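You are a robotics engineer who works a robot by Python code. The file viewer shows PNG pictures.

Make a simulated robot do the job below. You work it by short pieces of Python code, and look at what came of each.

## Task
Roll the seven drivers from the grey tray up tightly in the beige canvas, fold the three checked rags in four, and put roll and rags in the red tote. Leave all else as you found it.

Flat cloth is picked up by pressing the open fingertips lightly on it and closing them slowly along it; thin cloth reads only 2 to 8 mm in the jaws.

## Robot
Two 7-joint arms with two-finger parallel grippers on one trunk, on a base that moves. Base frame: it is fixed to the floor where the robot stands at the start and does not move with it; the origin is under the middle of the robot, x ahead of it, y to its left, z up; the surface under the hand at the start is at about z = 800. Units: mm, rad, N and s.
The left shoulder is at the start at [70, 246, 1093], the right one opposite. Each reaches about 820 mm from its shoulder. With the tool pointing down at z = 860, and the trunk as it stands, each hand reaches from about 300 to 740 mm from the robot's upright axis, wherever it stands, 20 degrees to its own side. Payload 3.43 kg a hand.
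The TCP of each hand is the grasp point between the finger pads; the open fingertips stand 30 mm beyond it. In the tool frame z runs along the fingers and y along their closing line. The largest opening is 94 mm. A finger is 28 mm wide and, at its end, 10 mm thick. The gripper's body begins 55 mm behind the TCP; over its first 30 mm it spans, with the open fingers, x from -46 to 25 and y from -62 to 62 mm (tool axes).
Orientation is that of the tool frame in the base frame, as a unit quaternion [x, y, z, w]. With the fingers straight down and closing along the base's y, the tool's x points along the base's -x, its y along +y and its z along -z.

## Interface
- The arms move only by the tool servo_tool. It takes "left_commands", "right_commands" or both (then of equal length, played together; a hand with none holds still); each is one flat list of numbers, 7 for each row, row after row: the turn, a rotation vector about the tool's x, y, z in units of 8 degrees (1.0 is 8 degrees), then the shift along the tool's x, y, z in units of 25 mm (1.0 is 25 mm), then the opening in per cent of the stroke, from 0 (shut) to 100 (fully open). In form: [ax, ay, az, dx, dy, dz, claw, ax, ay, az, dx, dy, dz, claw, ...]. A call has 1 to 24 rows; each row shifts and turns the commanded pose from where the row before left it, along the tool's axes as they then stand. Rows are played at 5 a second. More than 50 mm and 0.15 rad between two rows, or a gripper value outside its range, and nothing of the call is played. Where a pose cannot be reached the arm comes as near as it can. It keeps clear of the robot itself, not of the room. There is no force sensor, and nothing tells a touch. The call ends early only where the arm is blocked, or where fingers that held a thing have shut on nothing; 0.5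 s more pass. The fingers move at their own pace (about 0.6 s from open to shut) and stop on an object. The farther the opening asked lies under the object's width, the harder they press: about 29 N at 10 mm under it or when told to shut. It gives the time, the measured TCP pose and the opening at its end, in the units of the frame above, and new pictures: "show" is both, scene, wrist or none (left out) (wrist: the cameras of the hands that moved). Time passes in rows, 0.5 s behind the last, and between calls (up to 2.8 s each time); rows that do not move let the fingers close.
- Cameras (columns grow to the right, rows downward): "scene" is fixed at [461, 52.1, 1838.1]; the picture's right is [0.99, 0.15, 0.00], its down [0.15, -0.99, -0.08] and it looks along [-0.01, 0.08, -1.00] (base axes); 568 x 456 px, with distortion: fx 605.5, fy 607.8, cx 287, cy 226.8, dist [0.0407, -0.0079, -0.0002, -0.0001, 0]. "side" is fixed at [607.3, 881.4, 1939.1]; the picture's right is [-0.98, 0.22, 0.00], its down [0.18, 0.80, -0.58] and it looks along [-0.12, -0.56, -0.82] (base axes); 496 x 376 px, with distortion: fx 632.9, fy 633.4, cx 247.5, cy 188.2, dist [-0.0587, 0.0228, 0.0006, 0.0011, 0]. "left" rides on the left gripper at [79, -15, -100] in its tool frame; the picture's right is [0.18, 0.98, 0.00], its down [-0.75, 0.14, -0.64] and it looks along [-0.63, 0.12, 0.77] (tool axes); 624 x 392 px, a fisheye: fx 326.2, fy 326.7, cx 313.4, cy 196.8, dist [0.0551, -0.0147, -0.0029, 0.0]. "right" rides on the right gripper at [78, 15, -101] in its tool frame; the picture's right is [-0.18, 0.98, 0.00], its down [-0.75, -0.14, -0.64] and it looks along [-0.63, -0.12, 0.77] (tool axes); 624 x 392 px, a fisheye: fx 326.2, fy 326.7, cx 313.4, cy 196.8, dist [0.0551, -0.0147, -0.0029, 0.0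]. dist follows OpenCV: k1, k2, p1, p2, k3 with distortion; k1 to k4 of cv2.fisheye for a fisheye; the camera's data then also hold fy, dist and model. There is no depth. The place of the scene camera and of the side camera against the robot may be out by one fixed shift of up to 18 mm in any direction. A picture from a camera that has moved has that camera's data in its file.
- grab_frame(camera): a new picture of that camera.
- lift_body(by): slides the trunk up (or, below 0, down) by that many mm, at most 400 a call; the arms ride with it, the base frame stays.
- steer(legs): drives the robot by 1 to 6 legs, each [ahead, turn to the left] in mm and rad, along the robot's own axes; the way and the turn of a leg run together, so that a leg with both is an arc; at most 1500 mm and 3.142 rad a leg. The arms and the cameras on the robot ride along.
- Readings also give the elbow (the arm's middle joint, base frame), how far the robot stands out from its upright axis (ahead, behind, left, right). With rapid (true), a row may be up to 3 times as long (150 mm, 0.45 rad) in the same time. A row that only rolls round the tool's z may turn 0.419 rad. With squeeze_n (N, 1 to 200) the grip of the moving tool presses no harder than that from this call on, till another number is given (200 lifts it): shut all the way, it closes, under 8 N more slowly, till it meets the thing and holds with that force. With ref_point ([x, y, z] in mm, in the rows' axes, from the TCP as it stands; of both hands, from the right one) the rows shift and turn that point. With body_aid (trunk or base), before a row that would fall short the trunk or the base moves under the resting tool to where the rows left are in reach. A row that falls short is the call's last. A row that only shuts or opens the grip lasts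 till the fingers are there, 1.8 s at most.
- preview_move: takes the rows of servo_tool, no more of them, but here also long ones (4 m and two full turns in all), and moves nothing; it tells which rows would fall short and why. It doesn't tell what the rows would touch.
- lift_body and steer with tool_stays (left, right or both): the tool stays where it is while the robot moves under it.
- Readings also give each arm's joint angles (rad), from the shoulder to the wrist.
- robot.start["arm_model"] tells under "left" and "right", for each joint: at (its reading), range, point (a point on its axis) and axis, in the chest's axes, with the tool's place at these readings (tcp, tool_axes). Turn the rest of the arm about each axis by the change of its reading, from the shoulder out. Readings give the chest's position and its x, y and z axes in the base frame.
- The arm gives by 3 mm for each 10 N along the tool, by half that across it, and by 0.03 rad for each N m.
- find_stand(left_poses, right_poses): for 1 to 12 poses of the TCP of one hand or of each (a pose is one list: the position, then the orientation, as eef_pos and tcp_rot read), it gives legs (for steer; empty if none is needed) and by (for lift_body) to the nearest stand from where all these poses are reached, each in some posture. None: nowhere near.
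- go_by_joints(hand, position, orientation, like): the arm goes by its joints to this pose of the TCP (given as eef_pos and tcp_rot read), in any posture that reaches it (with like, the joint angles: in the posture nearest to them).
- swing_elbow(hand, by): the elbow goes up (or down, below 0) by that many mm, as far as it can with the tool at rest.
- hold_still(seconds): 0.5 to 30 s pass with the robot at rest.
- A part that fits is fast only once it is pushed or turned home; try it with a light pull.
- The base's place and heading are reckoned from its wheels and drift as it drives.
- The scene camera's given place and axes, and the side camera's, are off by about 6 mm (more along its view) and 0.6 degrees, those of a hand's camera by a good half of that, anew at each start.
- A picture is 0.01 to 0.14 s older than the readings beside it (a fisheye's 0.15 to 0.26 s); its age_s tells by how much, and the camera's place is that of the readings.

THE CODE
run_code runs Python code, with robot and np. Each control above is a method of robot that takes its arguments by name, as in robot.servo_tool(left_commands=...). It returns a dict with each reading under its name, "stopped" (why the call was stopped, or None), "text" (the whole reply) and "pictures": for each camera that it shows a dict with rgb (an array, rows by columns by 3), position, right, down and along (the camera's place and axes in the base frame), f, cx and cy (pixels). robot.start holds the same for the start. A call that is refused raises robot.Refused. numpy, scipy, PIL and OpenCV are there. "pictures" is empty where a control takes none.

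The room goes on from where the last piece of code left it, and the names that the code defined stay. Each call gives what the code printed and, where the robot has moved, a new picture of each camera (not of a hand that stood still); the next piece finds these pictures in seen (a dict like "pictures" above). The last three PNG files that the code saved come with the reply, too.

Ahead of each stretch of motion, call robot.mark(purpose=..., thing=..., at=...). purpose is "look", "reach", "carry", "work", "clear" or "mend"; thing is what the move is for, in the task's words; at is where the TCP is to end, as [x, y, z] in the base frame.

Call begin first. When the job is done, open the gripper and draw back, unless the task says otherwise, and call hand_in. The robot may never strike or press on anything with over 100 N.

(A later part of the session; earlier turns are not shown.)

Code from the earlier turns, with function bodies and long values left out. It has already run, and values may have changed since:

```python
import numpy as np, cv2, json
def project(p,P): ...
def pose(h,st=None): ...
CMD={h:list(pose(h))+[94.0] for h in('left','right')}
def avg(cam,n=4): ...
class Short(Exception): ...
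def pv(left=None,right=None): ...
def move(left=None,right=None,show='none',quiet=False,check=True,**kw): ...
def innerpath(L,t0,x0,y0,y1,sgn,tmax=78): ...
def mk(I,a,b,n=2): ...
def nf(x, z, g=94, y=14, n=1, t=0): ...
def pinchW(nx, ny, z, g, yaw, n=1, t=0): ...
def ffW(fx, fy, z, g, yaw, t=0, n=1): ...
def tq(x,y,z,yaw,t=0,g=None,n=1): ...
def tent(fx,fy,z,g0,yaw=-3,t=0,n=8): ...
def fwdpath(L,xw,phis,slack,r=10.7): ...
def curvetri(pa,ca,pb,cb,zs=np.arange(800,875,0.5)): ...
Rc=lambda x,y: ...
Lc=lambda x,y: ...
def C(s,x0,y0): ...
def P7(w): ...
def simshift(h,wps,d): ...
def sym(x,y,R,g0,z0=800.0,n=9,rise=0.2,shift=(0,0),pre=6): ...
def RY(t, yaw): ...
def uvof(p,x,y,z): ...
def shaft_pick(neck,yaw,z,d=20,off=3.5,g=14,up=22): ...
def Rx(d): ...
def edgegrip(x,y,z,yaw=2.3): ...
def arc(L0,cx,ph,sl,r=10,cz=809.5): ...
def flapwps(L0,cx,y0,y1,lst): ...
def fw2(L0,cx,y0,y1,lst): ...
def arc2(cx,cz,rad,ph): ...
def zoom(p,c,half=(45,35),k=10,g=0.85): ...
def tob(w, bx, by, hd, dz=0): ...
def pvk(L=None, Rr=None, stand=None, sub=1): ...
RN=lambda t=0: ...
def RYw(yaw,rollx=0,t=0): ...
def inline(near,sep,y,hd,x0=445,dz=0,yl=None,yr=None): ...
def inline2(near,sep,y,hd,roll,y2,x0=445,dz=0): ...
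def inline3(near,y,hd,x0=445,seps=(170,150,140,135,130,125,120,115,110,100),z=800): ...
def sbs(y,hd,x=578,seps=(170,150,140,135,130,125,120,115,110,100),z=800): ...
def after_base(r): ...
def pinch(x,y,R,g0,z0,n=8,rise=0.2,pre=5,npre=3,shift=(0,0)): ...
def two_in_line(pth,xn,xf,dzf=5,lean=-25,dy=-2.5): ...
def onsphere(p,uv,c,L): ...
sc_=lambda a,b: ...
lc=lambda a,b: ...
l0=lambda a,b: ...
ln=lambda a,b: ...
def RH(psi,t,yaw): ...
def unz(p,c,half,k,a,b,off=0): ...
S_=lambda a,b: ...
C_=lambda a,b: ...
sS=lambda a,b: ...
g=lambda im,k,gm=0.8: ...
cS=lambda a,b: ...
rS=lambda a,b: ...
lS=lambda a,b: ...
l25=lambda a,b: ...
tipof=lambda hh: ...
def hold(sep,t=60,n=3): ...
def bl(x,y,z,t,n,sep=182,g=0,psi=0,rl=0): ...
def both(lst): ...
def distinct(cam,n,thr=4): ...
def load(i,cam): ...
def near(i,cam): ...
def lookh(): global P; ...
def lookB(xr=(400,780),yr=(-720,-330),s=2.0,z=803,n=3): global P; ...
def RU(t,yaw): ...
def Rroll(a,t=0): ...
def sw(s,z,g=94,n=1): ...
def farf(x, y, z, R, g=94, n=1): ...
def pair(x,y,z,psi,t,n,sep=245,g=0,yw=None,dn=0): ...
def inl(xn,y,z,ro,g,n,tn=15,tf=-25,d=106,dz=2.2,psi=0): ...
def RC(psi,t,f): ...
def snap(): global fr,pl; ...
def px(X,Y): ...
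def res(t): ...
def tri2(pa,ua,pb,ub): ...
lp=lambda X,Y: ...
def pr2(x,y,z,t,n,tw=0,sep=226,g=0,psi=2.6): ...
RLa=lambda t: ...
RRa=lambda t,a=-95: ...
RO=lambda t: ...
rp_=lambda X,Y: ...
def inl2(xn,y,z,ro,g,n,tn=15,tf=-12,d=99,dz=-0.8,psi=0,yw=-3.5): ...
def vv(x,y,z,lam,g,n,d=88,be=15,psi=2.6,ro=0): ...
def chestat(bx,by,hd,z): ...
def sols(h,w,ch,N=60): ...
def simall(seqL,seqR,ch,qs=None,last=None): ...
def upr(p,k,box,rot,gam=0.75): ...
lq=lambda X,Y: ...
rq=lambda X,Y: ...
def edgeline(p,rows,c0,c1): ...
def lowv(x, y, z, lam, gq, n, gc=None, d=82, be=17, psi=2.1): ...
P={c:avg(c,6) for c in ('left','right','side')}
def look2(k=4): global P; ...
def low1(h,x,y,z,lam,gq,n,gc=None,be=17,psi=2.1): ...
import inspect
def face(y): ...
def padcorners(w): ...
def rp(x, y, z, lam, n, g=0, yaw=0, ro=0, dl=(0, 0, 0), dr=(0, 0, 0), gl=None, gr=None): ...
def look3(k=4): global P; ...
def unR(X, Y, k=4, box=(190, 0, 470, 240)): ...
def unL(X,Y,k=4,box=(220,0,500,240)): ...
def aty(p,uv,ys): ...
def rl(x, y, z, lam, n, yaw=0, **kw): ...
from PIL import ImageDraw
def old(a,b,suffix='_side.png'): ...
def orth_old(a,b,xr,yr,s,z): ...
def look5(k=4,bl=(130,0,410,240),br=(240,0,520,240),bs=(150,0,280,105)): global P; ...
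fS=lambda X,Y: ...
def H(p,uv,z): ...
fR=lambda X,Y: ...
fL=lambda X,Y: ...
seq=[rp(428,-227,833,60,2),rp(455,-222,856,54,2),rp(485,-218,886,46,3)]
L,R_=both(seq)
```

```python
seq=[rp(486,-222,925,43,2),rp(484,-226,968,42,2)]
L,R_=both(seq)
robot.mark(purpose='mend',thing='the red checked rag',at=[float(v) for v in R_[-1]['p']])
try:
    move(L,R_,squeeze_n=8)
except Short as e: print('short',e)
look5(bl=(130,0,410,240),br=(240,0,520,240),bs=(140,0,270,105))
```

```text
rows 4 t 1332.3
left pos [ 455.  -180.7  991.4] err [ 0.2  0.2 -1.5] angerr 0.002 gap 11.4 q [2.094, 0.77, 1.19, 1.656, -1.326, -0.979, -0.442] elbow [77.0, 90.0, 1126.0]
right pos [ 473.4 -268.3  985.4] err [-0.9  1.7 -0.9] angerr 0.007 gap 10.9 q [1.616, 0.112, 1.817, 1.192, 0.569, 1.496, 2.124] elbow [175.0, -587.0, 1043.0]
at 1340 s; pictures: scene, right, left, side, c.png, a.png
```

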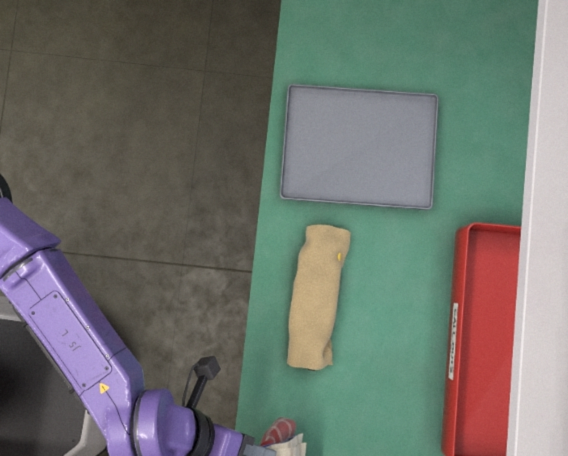

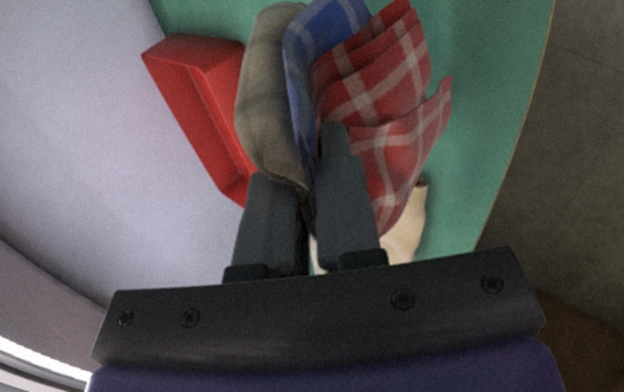

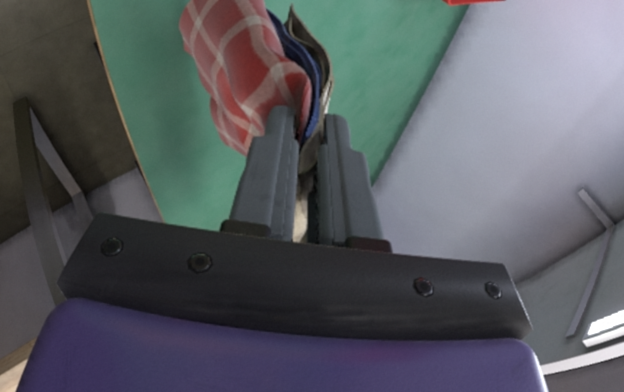

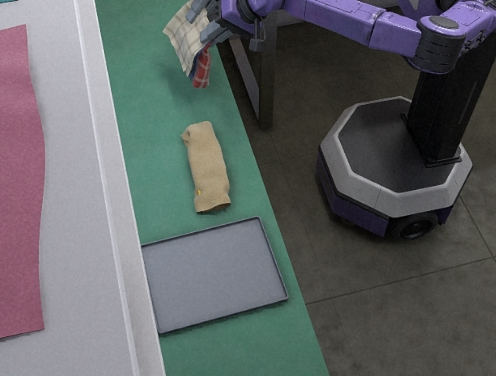

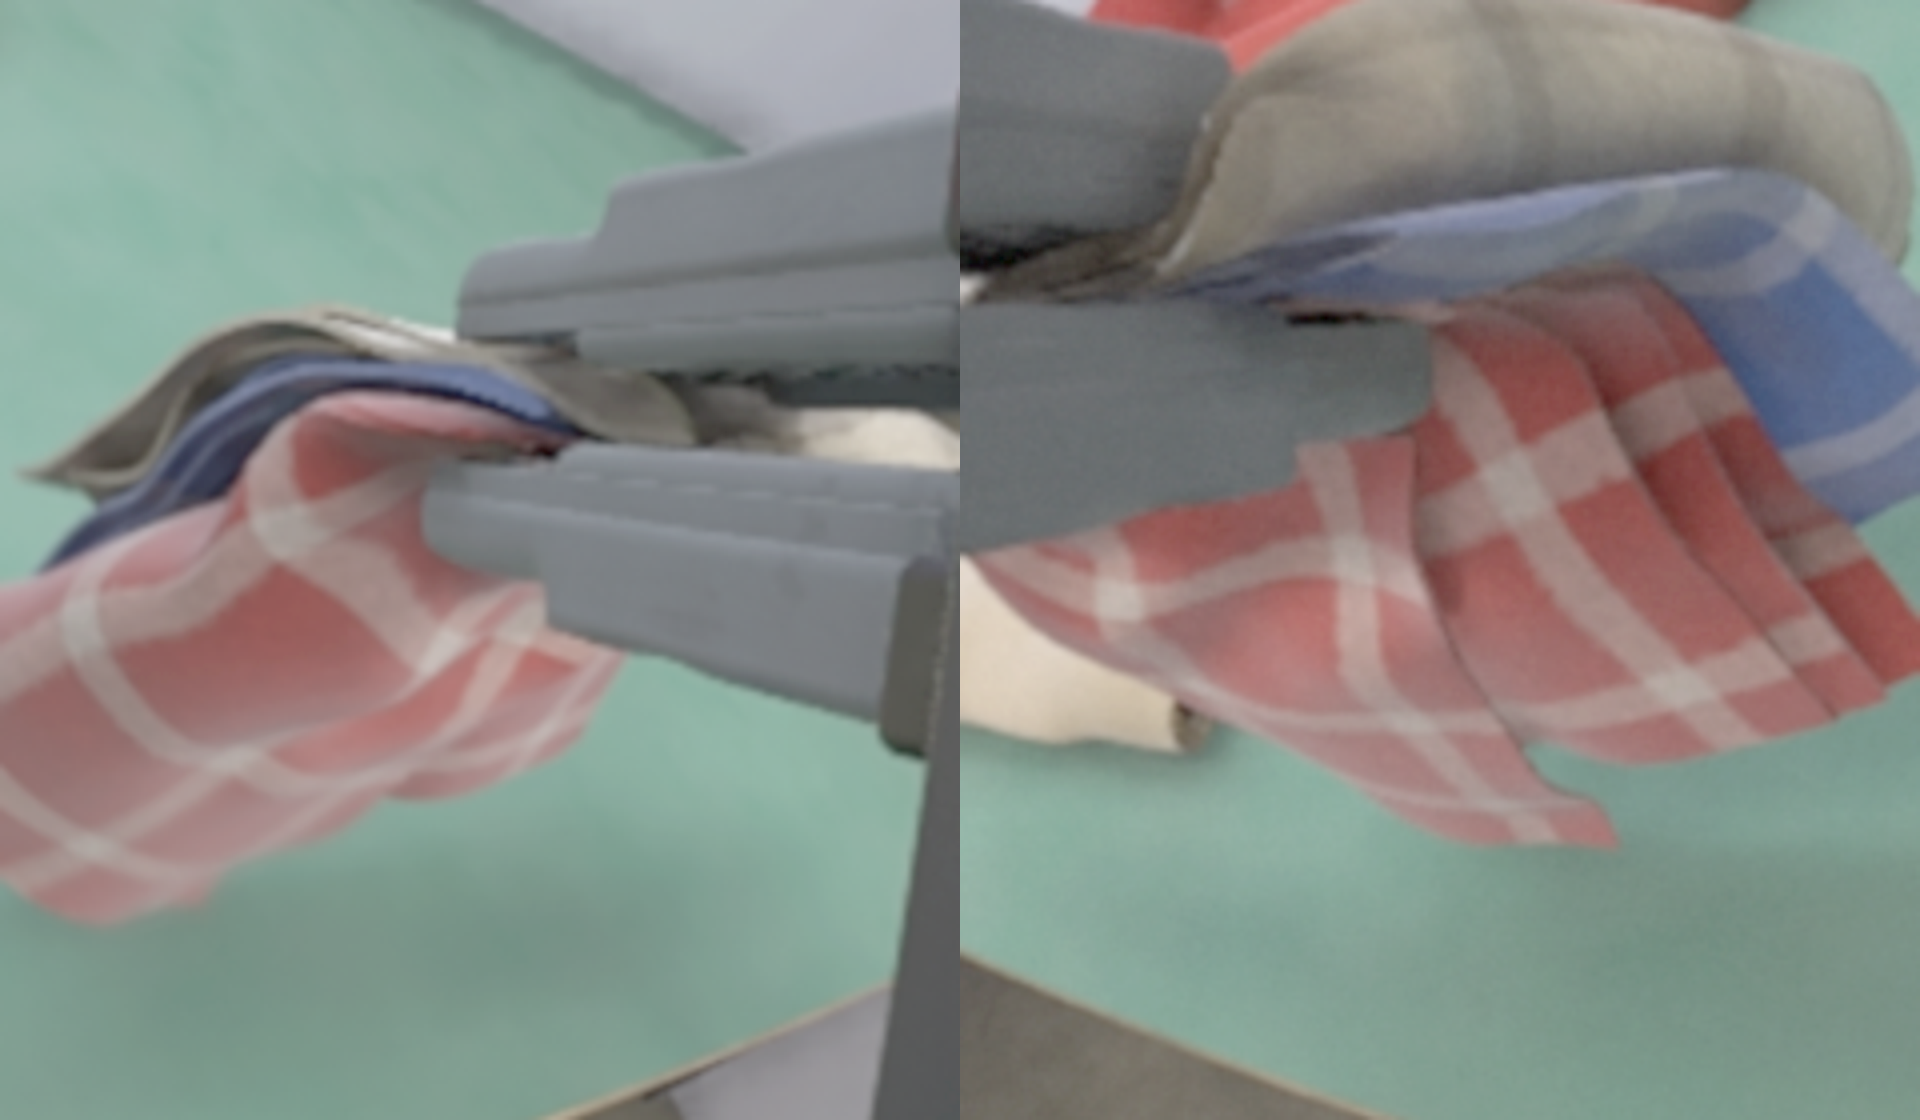

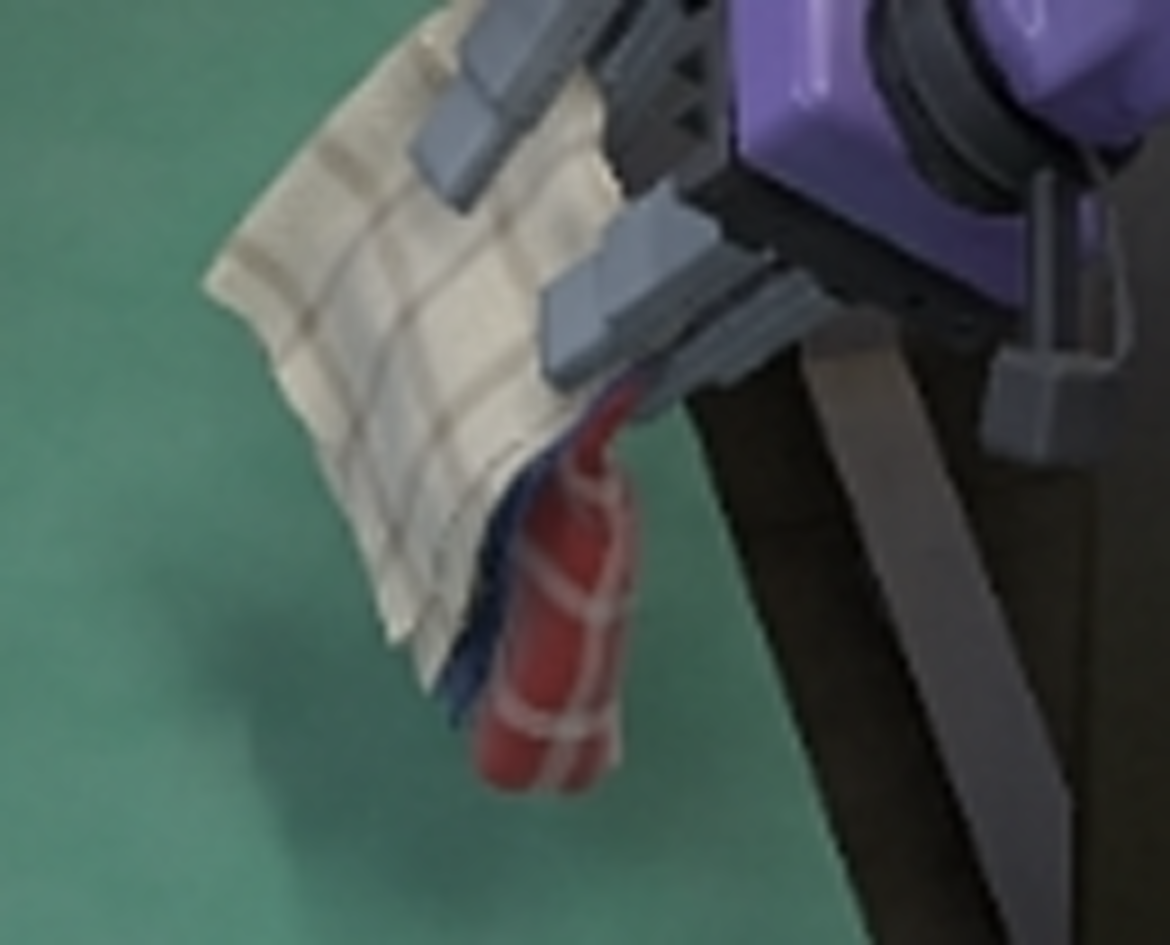

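```python
import linecache
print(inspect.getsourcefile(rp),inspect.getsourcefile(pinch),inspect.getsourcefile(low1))
```

```text
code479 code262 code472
at 1340 s; pictures: none, as the robot has not moved
```

```python
out=[]
for i in range(425,470):
    src=''.join(linecache.getlines(f'code{i}'))
    if 'robot.mark' in src: out.append(f'#--- {i}\n'+src.strip())
t='\n'.join(out);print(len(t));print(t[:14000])
```

```text
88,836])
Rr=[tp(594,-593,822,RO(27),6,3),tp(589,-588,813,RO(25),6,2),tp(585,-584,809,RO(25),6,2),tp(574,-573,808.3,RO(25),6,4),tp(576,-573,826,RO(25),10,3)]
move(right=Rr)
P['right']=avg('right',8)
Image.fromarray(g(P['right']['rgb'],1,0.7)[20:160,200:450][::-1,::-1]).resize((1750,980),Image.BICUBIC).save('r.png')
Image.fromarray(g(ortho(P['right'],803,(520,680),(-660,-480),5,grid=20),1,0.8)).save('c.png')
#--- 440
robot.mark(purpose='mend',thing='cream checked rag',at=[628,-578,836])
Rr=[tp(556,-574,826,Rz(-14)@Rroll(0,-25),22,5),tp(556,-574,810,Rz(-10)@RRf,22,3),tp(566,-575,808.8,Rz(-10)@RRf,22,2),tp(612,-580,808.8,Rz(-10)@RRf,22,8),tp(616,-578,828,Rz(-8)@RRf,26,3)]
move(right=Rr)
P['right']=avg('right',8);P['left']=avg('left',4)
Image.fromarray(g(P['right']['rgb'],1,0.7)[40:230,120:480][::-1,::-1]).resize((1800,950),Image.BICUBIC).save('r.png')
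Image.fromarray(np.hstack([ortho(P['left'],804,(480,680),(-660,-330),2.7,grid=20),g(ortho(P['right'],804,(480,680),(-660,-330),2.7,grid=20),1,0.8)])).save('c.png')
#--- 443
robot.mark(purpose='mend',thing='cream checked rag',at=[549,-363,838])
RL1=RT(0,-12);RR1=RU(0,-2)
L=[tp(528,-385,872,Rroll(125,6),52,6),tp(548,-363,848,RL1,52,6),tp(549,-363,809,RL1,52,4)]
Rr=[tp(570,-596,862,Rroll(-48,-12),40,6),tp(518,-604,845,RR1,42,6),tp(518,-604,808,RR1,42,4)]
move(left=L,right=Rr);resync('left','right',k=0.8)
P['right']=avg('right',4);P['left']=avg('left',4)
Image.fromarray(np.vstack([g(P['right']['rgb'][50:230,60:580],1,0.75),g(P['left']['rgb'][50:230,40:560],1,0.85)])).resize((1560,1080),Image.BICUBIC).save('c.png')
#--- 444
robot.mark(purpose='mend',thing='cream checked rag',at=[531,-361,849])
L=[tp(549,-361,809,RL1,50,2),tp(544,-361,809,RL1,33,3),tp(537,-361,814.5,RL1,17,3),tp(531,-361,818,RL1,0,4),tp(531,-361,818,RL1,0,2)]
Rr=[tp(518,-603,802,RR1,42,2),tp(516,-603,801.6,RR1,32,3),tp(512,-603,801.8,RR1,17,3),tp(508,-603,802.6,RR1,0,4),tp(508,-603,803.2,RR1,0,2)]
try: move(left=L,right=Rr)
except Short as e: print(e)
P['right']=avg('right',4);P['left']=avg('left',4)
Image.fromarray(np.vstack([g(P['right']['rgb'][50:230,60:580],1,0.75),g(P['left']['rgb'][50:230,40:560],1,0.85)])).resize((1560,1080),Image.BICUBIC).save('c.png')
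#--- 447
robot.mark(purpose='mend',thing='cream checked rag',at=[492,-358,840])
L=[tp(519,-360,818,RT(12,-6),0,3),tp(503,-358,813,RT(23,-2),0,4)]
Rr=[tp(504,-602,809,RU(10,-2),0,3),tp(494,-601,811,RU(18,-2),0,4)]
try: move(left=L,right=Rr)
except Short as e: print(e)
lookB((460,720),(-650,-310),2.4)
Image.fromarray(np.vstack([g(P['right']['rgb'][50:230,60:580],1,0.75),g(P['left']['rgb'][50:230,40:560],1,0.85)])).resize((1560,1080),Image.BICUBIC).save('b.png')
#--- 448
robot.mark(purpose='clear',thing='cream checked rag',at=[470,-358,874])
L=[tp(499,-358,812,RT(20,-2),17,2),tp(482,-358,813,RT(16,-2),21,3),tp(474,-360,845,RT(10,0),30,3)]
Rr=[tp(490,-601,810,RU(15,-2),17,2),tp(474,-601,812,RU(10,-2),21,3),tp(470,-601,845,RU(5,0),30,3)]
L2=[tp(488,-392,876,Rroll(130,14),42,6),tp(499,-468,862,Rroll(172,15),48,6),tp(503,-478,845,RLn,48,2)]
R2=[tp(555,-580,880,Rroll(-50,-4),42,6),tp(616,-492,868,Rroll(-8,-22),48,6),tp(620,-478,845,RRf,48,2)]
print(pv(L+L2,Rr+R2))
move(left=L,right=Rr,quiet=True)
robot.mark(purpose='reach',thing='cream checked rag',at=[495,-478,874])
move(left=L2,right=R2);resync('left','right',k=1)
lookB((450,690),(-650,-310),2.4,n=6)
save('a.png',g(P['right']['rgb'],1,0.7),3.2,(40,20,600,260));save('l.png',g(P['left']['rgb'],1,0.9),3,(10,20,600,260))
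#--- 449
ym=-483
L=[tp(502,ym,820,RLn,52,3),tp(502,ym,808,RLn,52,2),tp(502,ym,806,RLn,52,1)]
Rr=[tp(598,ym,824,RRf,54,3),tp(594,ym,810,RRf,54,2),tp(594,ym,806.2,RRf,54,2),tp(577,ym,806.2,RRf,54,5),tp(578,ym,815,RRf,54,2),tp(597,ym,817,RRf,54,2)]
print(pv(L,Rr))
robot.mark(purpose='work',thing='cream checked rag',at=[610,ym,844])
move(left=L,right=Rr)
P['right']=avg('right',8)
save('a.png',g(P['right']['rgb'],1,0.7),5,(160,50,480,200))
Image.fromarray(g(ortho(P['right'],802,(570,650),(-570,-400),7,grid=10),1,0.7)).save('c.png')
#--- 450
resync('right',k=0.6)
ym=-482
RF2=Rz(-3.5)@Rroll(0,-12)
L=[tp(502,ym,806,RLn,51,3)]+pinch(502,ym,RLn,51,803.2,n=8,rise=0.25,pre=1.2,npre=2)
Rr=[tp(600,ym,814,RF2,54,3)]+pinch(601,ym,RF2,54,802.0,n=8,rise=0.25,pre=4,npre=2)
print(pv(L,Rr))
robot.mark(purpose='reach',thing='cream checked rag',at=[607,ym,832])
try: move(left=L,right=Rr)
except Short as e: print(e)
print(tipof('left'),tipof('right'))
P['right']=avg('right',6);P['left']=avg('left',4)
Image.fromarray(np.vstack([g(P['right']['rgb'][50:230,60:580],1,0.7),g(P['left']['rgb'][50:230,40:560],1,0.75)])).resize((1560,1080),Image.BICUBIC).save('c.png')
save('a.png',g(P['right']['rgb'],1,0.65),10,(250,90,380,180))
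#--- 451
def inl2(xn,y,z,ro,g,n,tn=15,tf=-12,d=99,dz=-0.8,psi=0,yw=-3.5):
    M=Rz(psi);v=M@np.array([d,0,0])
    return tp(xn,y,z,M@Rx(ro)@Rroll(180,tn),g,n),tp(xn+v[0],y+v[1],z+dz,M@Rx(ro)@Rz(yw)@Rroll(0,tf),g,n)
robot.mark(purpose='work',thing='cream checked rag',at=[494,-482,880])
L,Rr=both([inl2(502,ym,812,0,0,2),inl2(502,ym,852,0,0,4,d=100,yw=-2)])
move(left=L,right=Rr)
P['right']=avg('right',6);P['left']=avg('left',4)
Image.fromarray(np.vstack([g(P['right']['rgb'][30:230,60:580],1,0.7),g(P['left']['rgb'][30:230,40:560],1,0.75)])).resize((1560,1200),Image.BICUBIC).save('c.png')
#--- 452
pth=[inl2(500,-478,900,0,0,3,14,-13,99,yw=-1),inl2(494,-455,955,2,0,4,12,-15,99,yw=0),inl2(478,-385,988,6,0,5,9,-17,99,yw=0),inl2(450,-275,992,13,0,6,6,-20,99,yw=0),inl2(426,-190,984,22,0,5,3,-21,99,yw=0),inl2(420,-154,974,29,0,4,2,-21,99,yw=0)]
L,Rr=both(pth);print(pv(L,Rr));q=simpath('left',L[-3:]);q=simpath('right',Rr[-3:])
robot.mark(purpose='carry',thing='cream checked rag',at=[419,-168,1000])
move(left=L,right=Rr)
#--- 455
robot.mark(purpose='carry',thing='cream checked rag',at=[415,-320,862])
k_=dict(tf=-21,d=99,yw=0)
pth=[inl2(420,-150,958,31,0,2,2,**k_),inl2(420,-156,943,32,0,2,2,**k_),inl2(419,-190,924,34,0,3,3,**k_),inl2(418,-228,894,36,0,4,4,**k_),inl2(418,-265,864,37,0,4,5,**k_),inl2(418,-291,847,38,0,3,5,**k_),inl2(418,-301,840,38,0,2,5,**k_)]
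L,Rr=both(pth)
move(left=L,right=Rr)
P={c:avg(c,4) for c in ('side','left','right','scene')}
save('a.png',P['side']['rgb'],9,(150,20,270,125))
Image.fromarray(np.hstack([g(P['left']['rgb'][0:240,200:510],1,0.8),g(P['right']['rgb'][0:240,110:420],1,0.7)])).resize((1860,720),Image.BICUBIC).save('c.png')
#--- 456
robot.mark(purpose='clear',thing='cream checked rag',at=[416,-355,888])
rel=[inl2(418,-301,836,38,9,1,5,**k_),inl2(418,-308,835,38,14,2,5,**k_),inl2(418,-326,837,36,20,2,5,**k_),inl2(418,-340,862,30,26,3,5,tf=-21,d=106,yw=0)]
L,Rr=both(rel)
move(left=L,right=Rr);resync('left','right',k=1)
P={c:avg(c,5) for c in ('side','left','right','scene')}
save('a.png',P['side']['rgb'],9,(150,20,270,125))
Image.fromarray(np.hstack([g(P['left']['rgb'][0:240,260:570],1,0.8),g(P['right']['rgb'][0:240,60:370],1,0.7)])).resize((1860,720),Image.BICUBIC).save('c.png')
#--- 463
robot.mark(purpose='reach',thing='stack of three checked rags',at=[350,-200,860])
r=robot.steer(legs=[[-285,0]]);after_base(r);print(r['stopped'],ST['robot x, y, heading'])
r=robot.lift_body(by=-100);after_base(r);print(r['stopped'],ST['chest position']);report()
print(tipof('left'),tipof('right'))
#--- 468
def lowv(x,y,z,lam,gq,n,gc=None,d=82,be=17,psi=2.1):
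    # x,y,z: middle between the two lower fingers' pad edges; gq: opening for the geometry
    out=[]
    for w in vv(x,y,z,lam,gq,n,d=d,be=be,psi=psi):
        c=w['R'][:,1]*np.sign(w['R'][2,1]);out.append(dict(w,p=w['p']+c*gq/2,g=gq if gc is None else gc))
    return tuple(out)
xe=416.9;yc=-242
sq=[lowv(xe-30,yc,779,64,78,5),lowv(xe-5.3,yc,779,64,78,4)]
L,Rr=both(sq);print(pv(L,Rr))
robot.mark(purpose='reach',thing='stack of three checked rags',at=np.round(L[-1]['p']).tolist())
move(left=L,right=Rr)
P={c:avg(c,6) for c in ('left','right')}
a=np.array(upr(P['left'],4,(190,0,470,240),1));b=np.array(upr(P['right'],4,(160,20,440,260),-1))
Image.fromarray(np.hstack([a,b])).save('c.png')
at 1340 s; pictures: none, as the robot has not moved
```

```python
def tool_overlay(h,p,k,box,rot,gap):
    pos,R=pose(h);c=np.sign(R[2,1])
    pts=[];lab=[]
    for d in range(0,61,10):
        for xs,col in ((14,'yellow'),(-14,'cyan'),(34,'lime')):
            pts.append(pos+R@np.array([xs,-c*gap/2,30-d]));lab.append((d,col))
    uv=project(p,np.array(pts))
    I=upr(p,k,box,rot,0.55);D=ImageDraw.Draw(I)
    for (u,v),(d,col) in zip(uv,lab):
        u+=0.5;v+=0.5
        X,Y=((box[3]-v)*k,(u-box[0])*k) if rot==-1 else ((v-box[1])*k,(box[2]-u)*k)
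        D.ellipse([X-3,Y-3,X+3,Y+3],fill=col);D.text((X+4,Y+4),str(d),fill=col)
    return I
Qr=avg('right',14);Ql=avg('left',10)
tool_overlay('right',Qr,9,(260,40,350,260),-1,11).save('c.png')
tool_overlay('left',Ql,9,(265,40,355,260),1,11.4).save('a.png')
```

```text
at 1349 s; pictures: c.png, a.png
```

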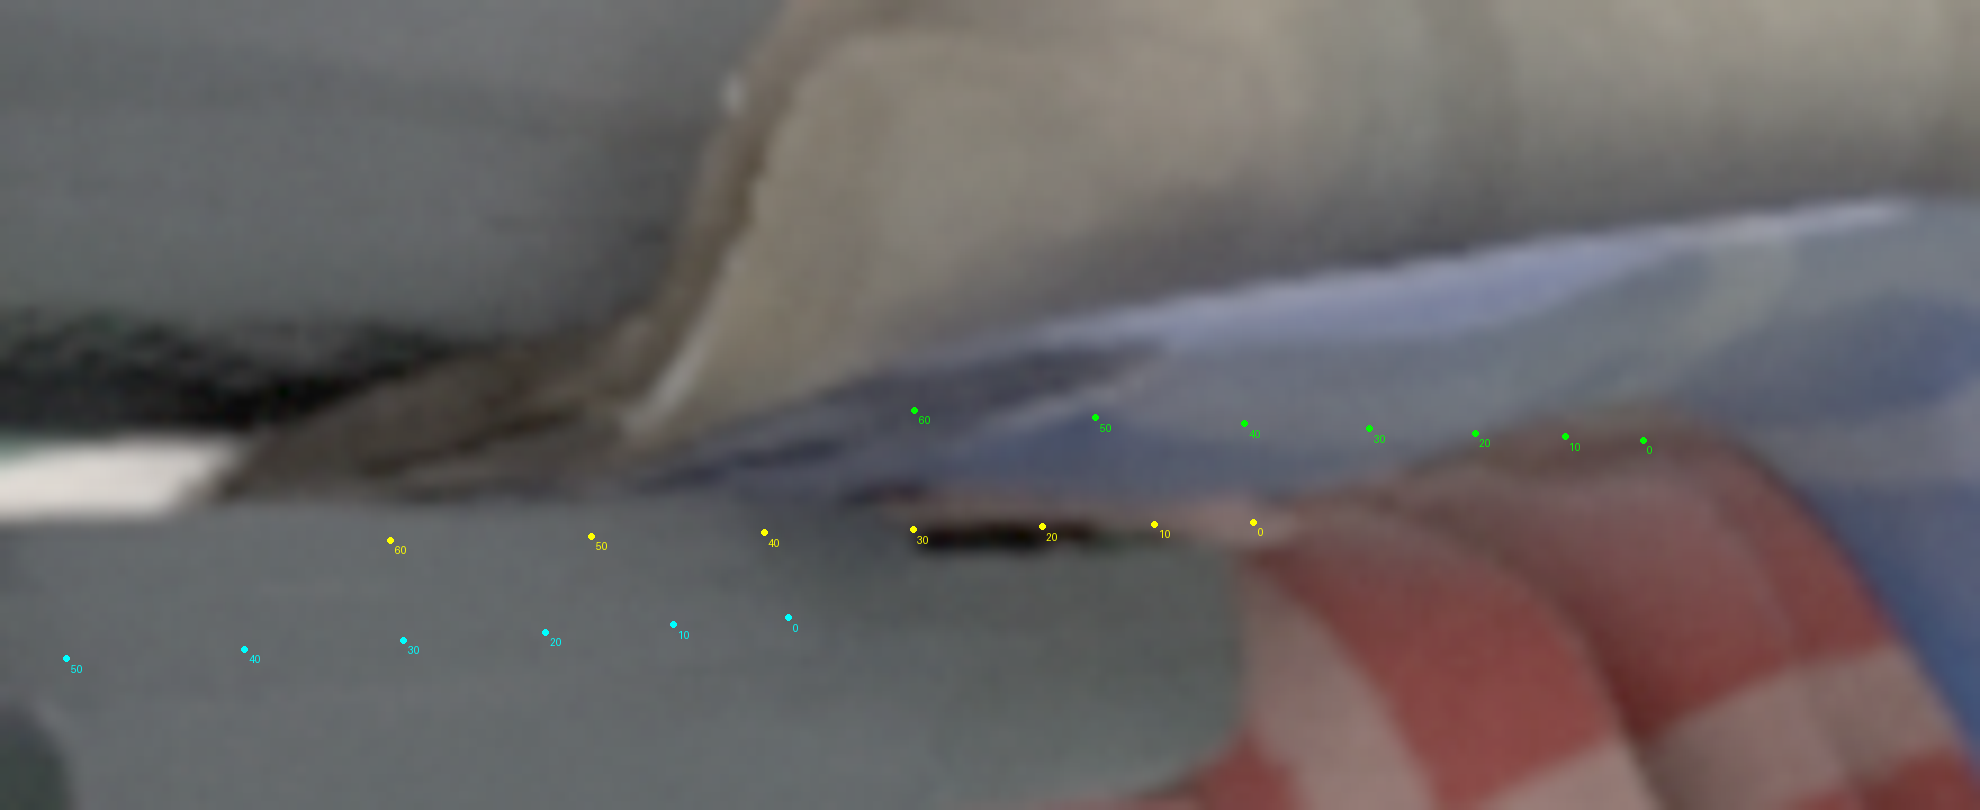

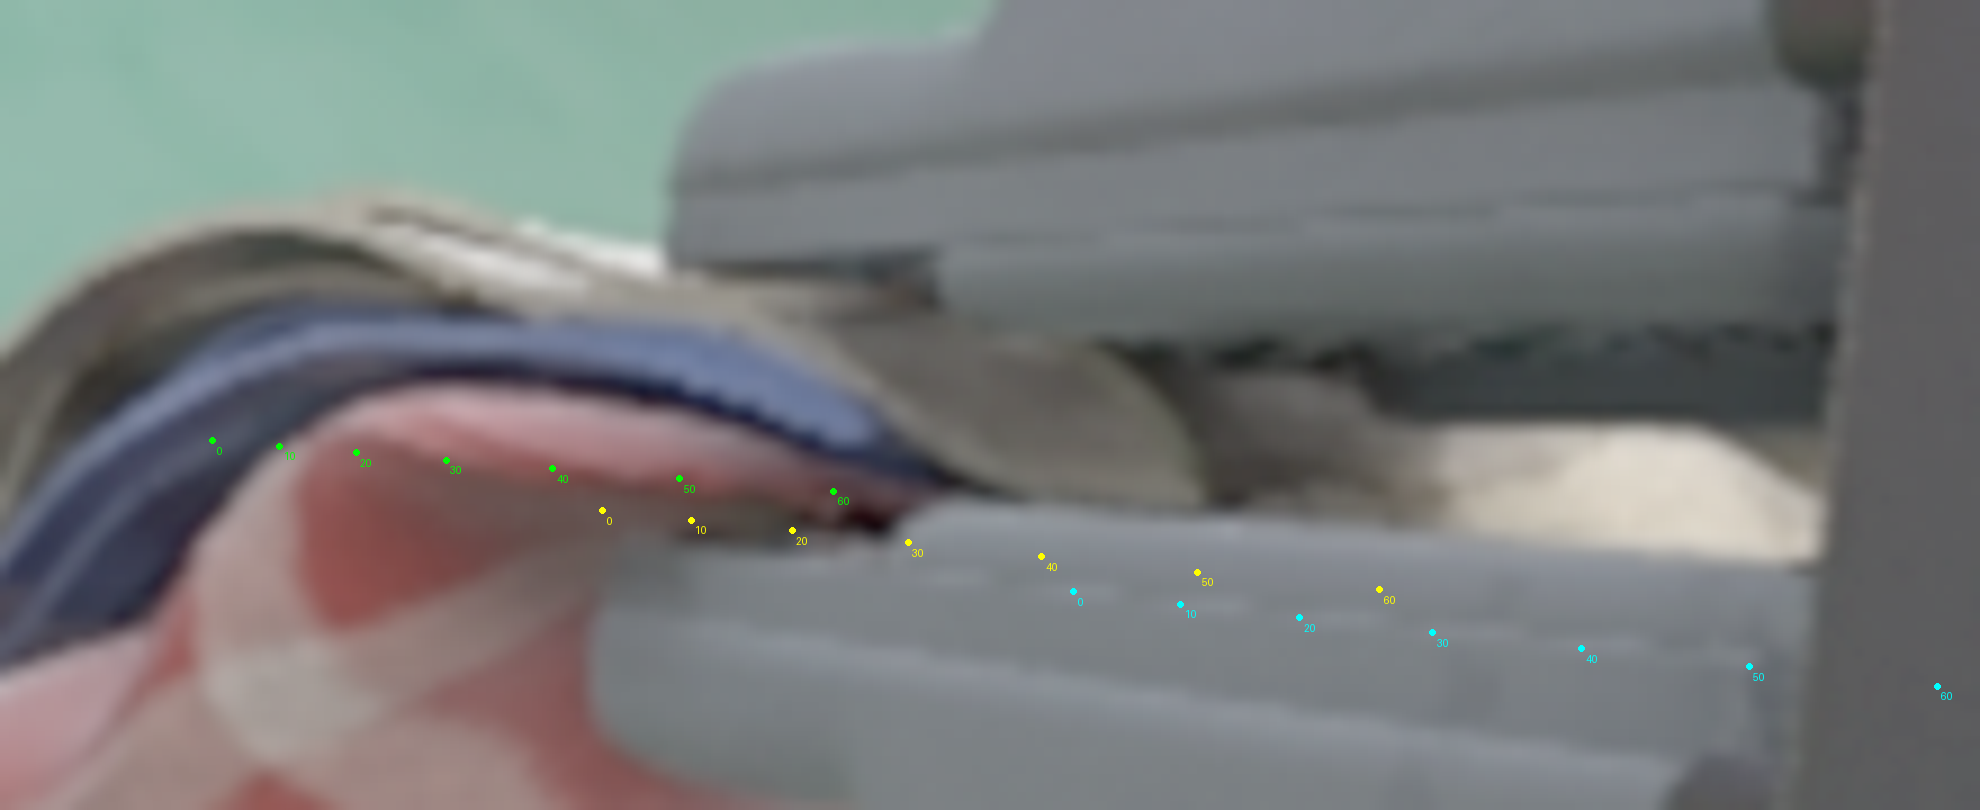

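```python
seq=[rp(545,-290,968,48,3),rp(595,-335,955,52,3),rp(560,-335,931,54,3),rp(520,-335,901,57,3),rp(480,-335,869,60,3),rp(450,-335,844,63,3),rp(432,-335,831,64,2)]
L,R_=both(seq)
print(pv(L,R_))
robot.mark(purpose='mend',thing='the red checked rag',at=[float(v) for v in R_[-1]['p']])
try:
    move(L,R_,squeeze_n=8)
except Short as e: print('short',e)
look5(bl=(190,0,470,240),br=(190,0,470,240),bs=(150,0,280,105))
```

```text
every row is in reach
rows 20 t 1355.5
left pos [ 395.5 -290.7  843.2] err [-0.  -0.5 -0.6] angerr 0.003 gap 11.4 q [1.74, 0.604, 1.103, 1.976, -2.599, -1.101, 0.628] elbow [127.0, 51.0, 1052.0]
right pos [ 415.4 -378.7  843.5] err [-0.8  0.5 -0.2] angerr 0.006 gap 10.9 q [1.148, 0.639, 1.745, 1.906, -0.15, 1.234, 2.587] elbow [117.0, -734.0, 925.0]
at 1363 s; pictures: scene, right, left, side, c.png, a.png
```

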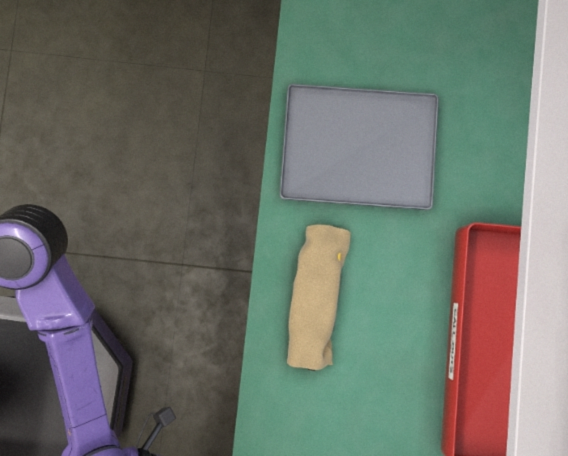

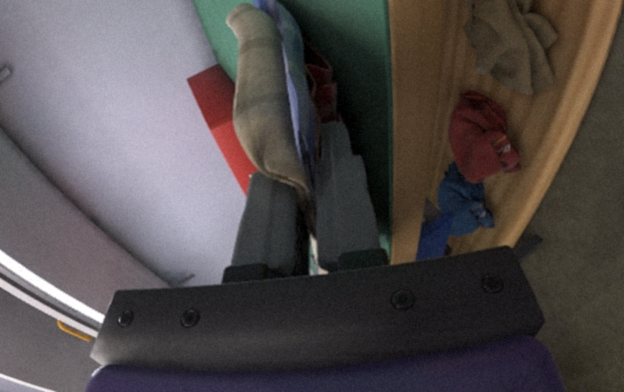

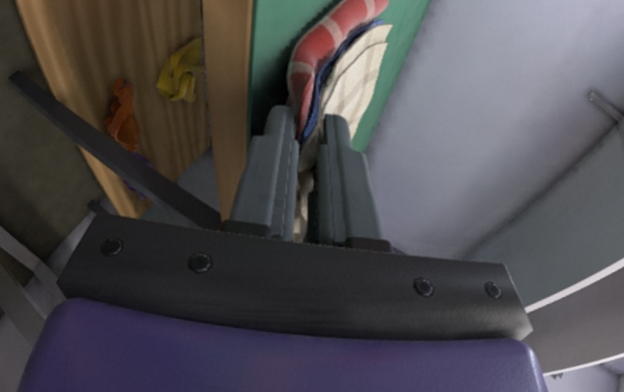

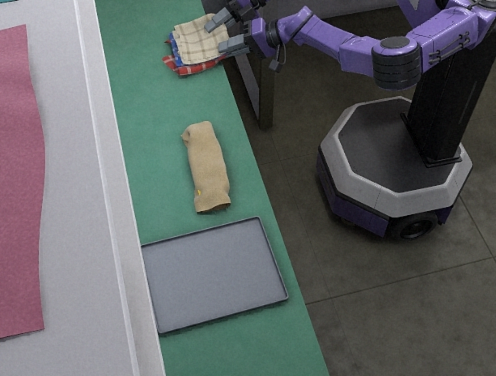

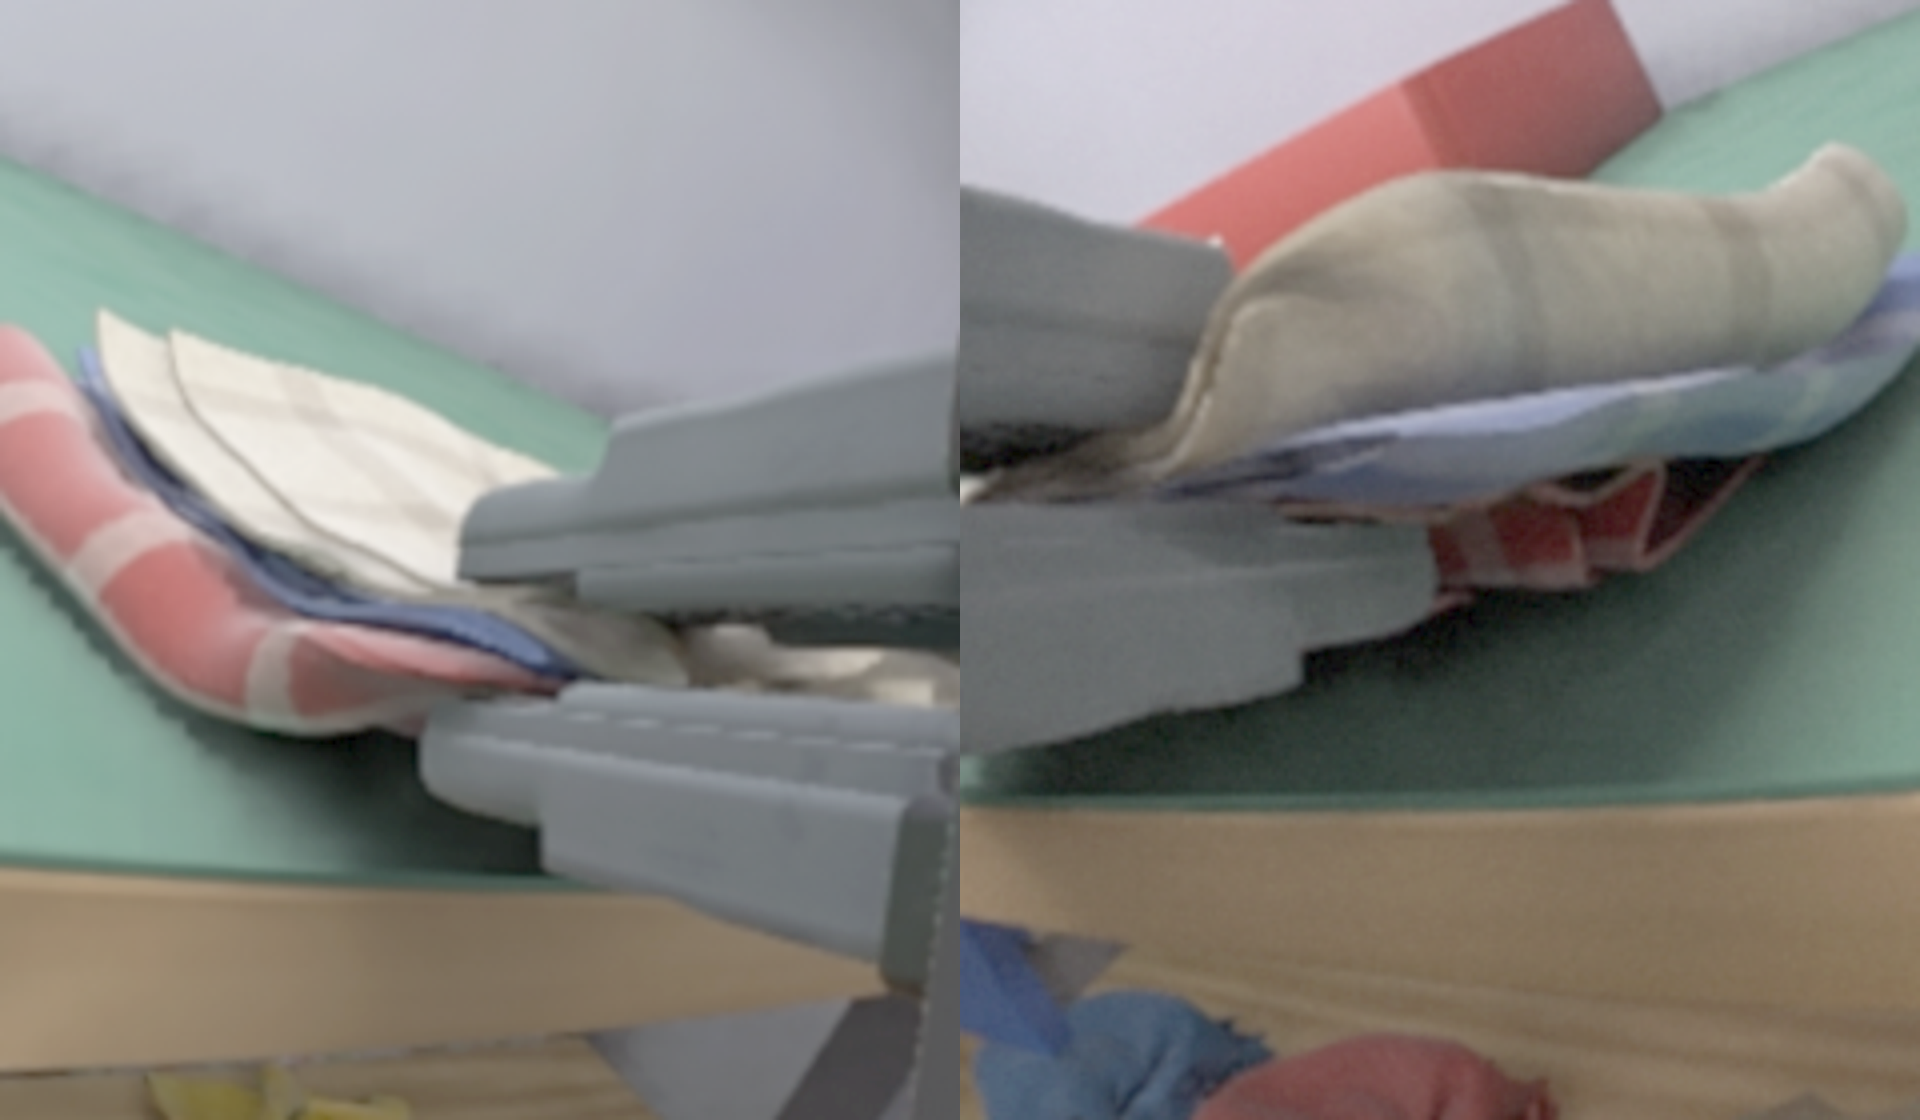

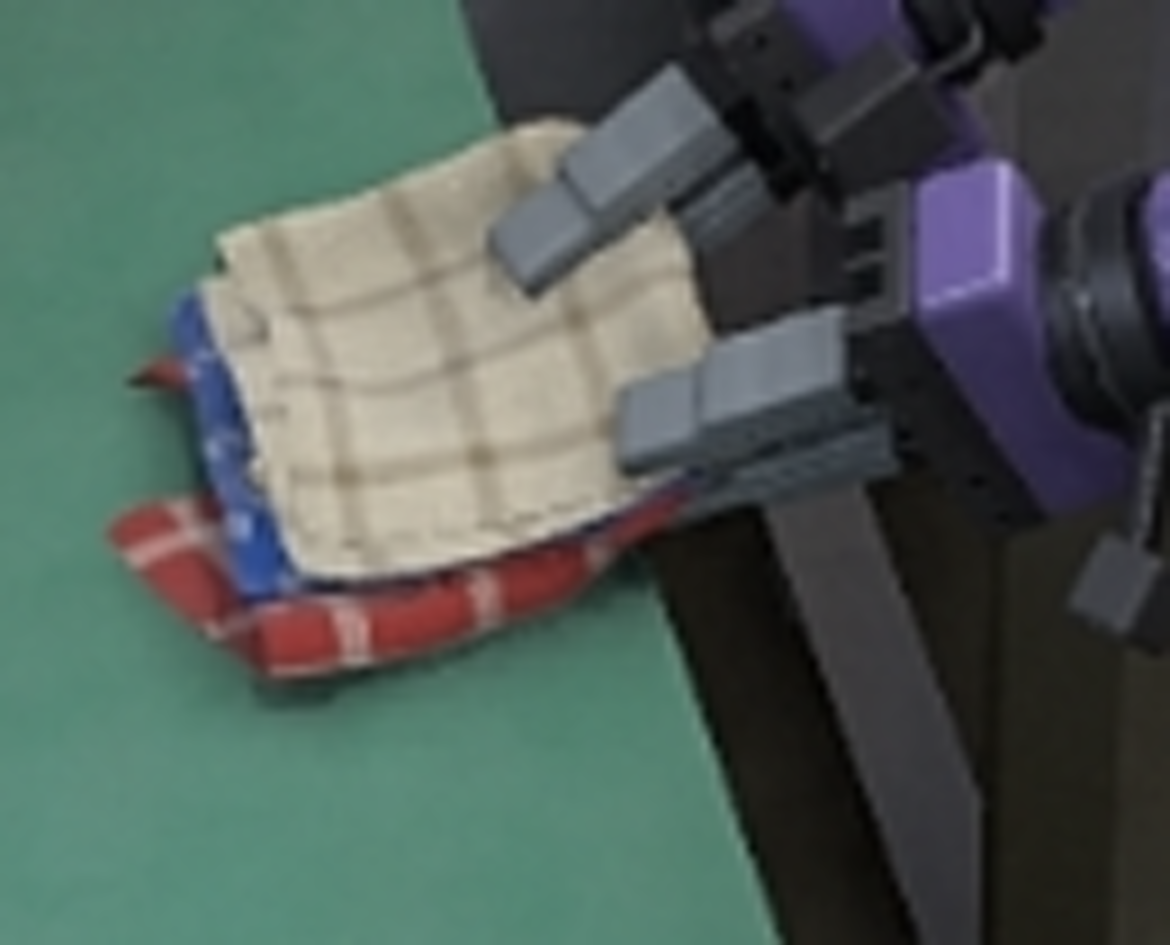

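```python
w=low1('right',440,-372,826,64,11,1,be=12);print(w['p'],CMD['right'][0])
path=[low1('right',440,-372,826,64,30,2,be=12),low1('right',421,-386,835,64,32,4,be=12)]
robot.mark(purpose='mend',thing='the blue and cream checked rags',at=[float(v) for v in path[-1]['p']])
try:
    move(right=path,squeeze_n=200)
except Short as e: print('short',e)
look5(bl=(190,0,470,240),br=(190,20,470,260),bs=(150,0,280,105))
```

```text
[ 416.28109785 -379.11127524  843.80711782] [ 416.24431429 -379.19790447  843.68965503]
rows 6 t 1365.5
right pos [ 401.6 -392.3  862.1] err [-0.3  0.6 -0.1] angerr 0.009 gap 33.0 q [1.176, 0.702, 1.754, 1.995, -0.127, 1.286, 2.56] elbow [111.0, -749.0, 935.0]
at 1373 s; pictures: scene, right, side, c.png, a.png
```

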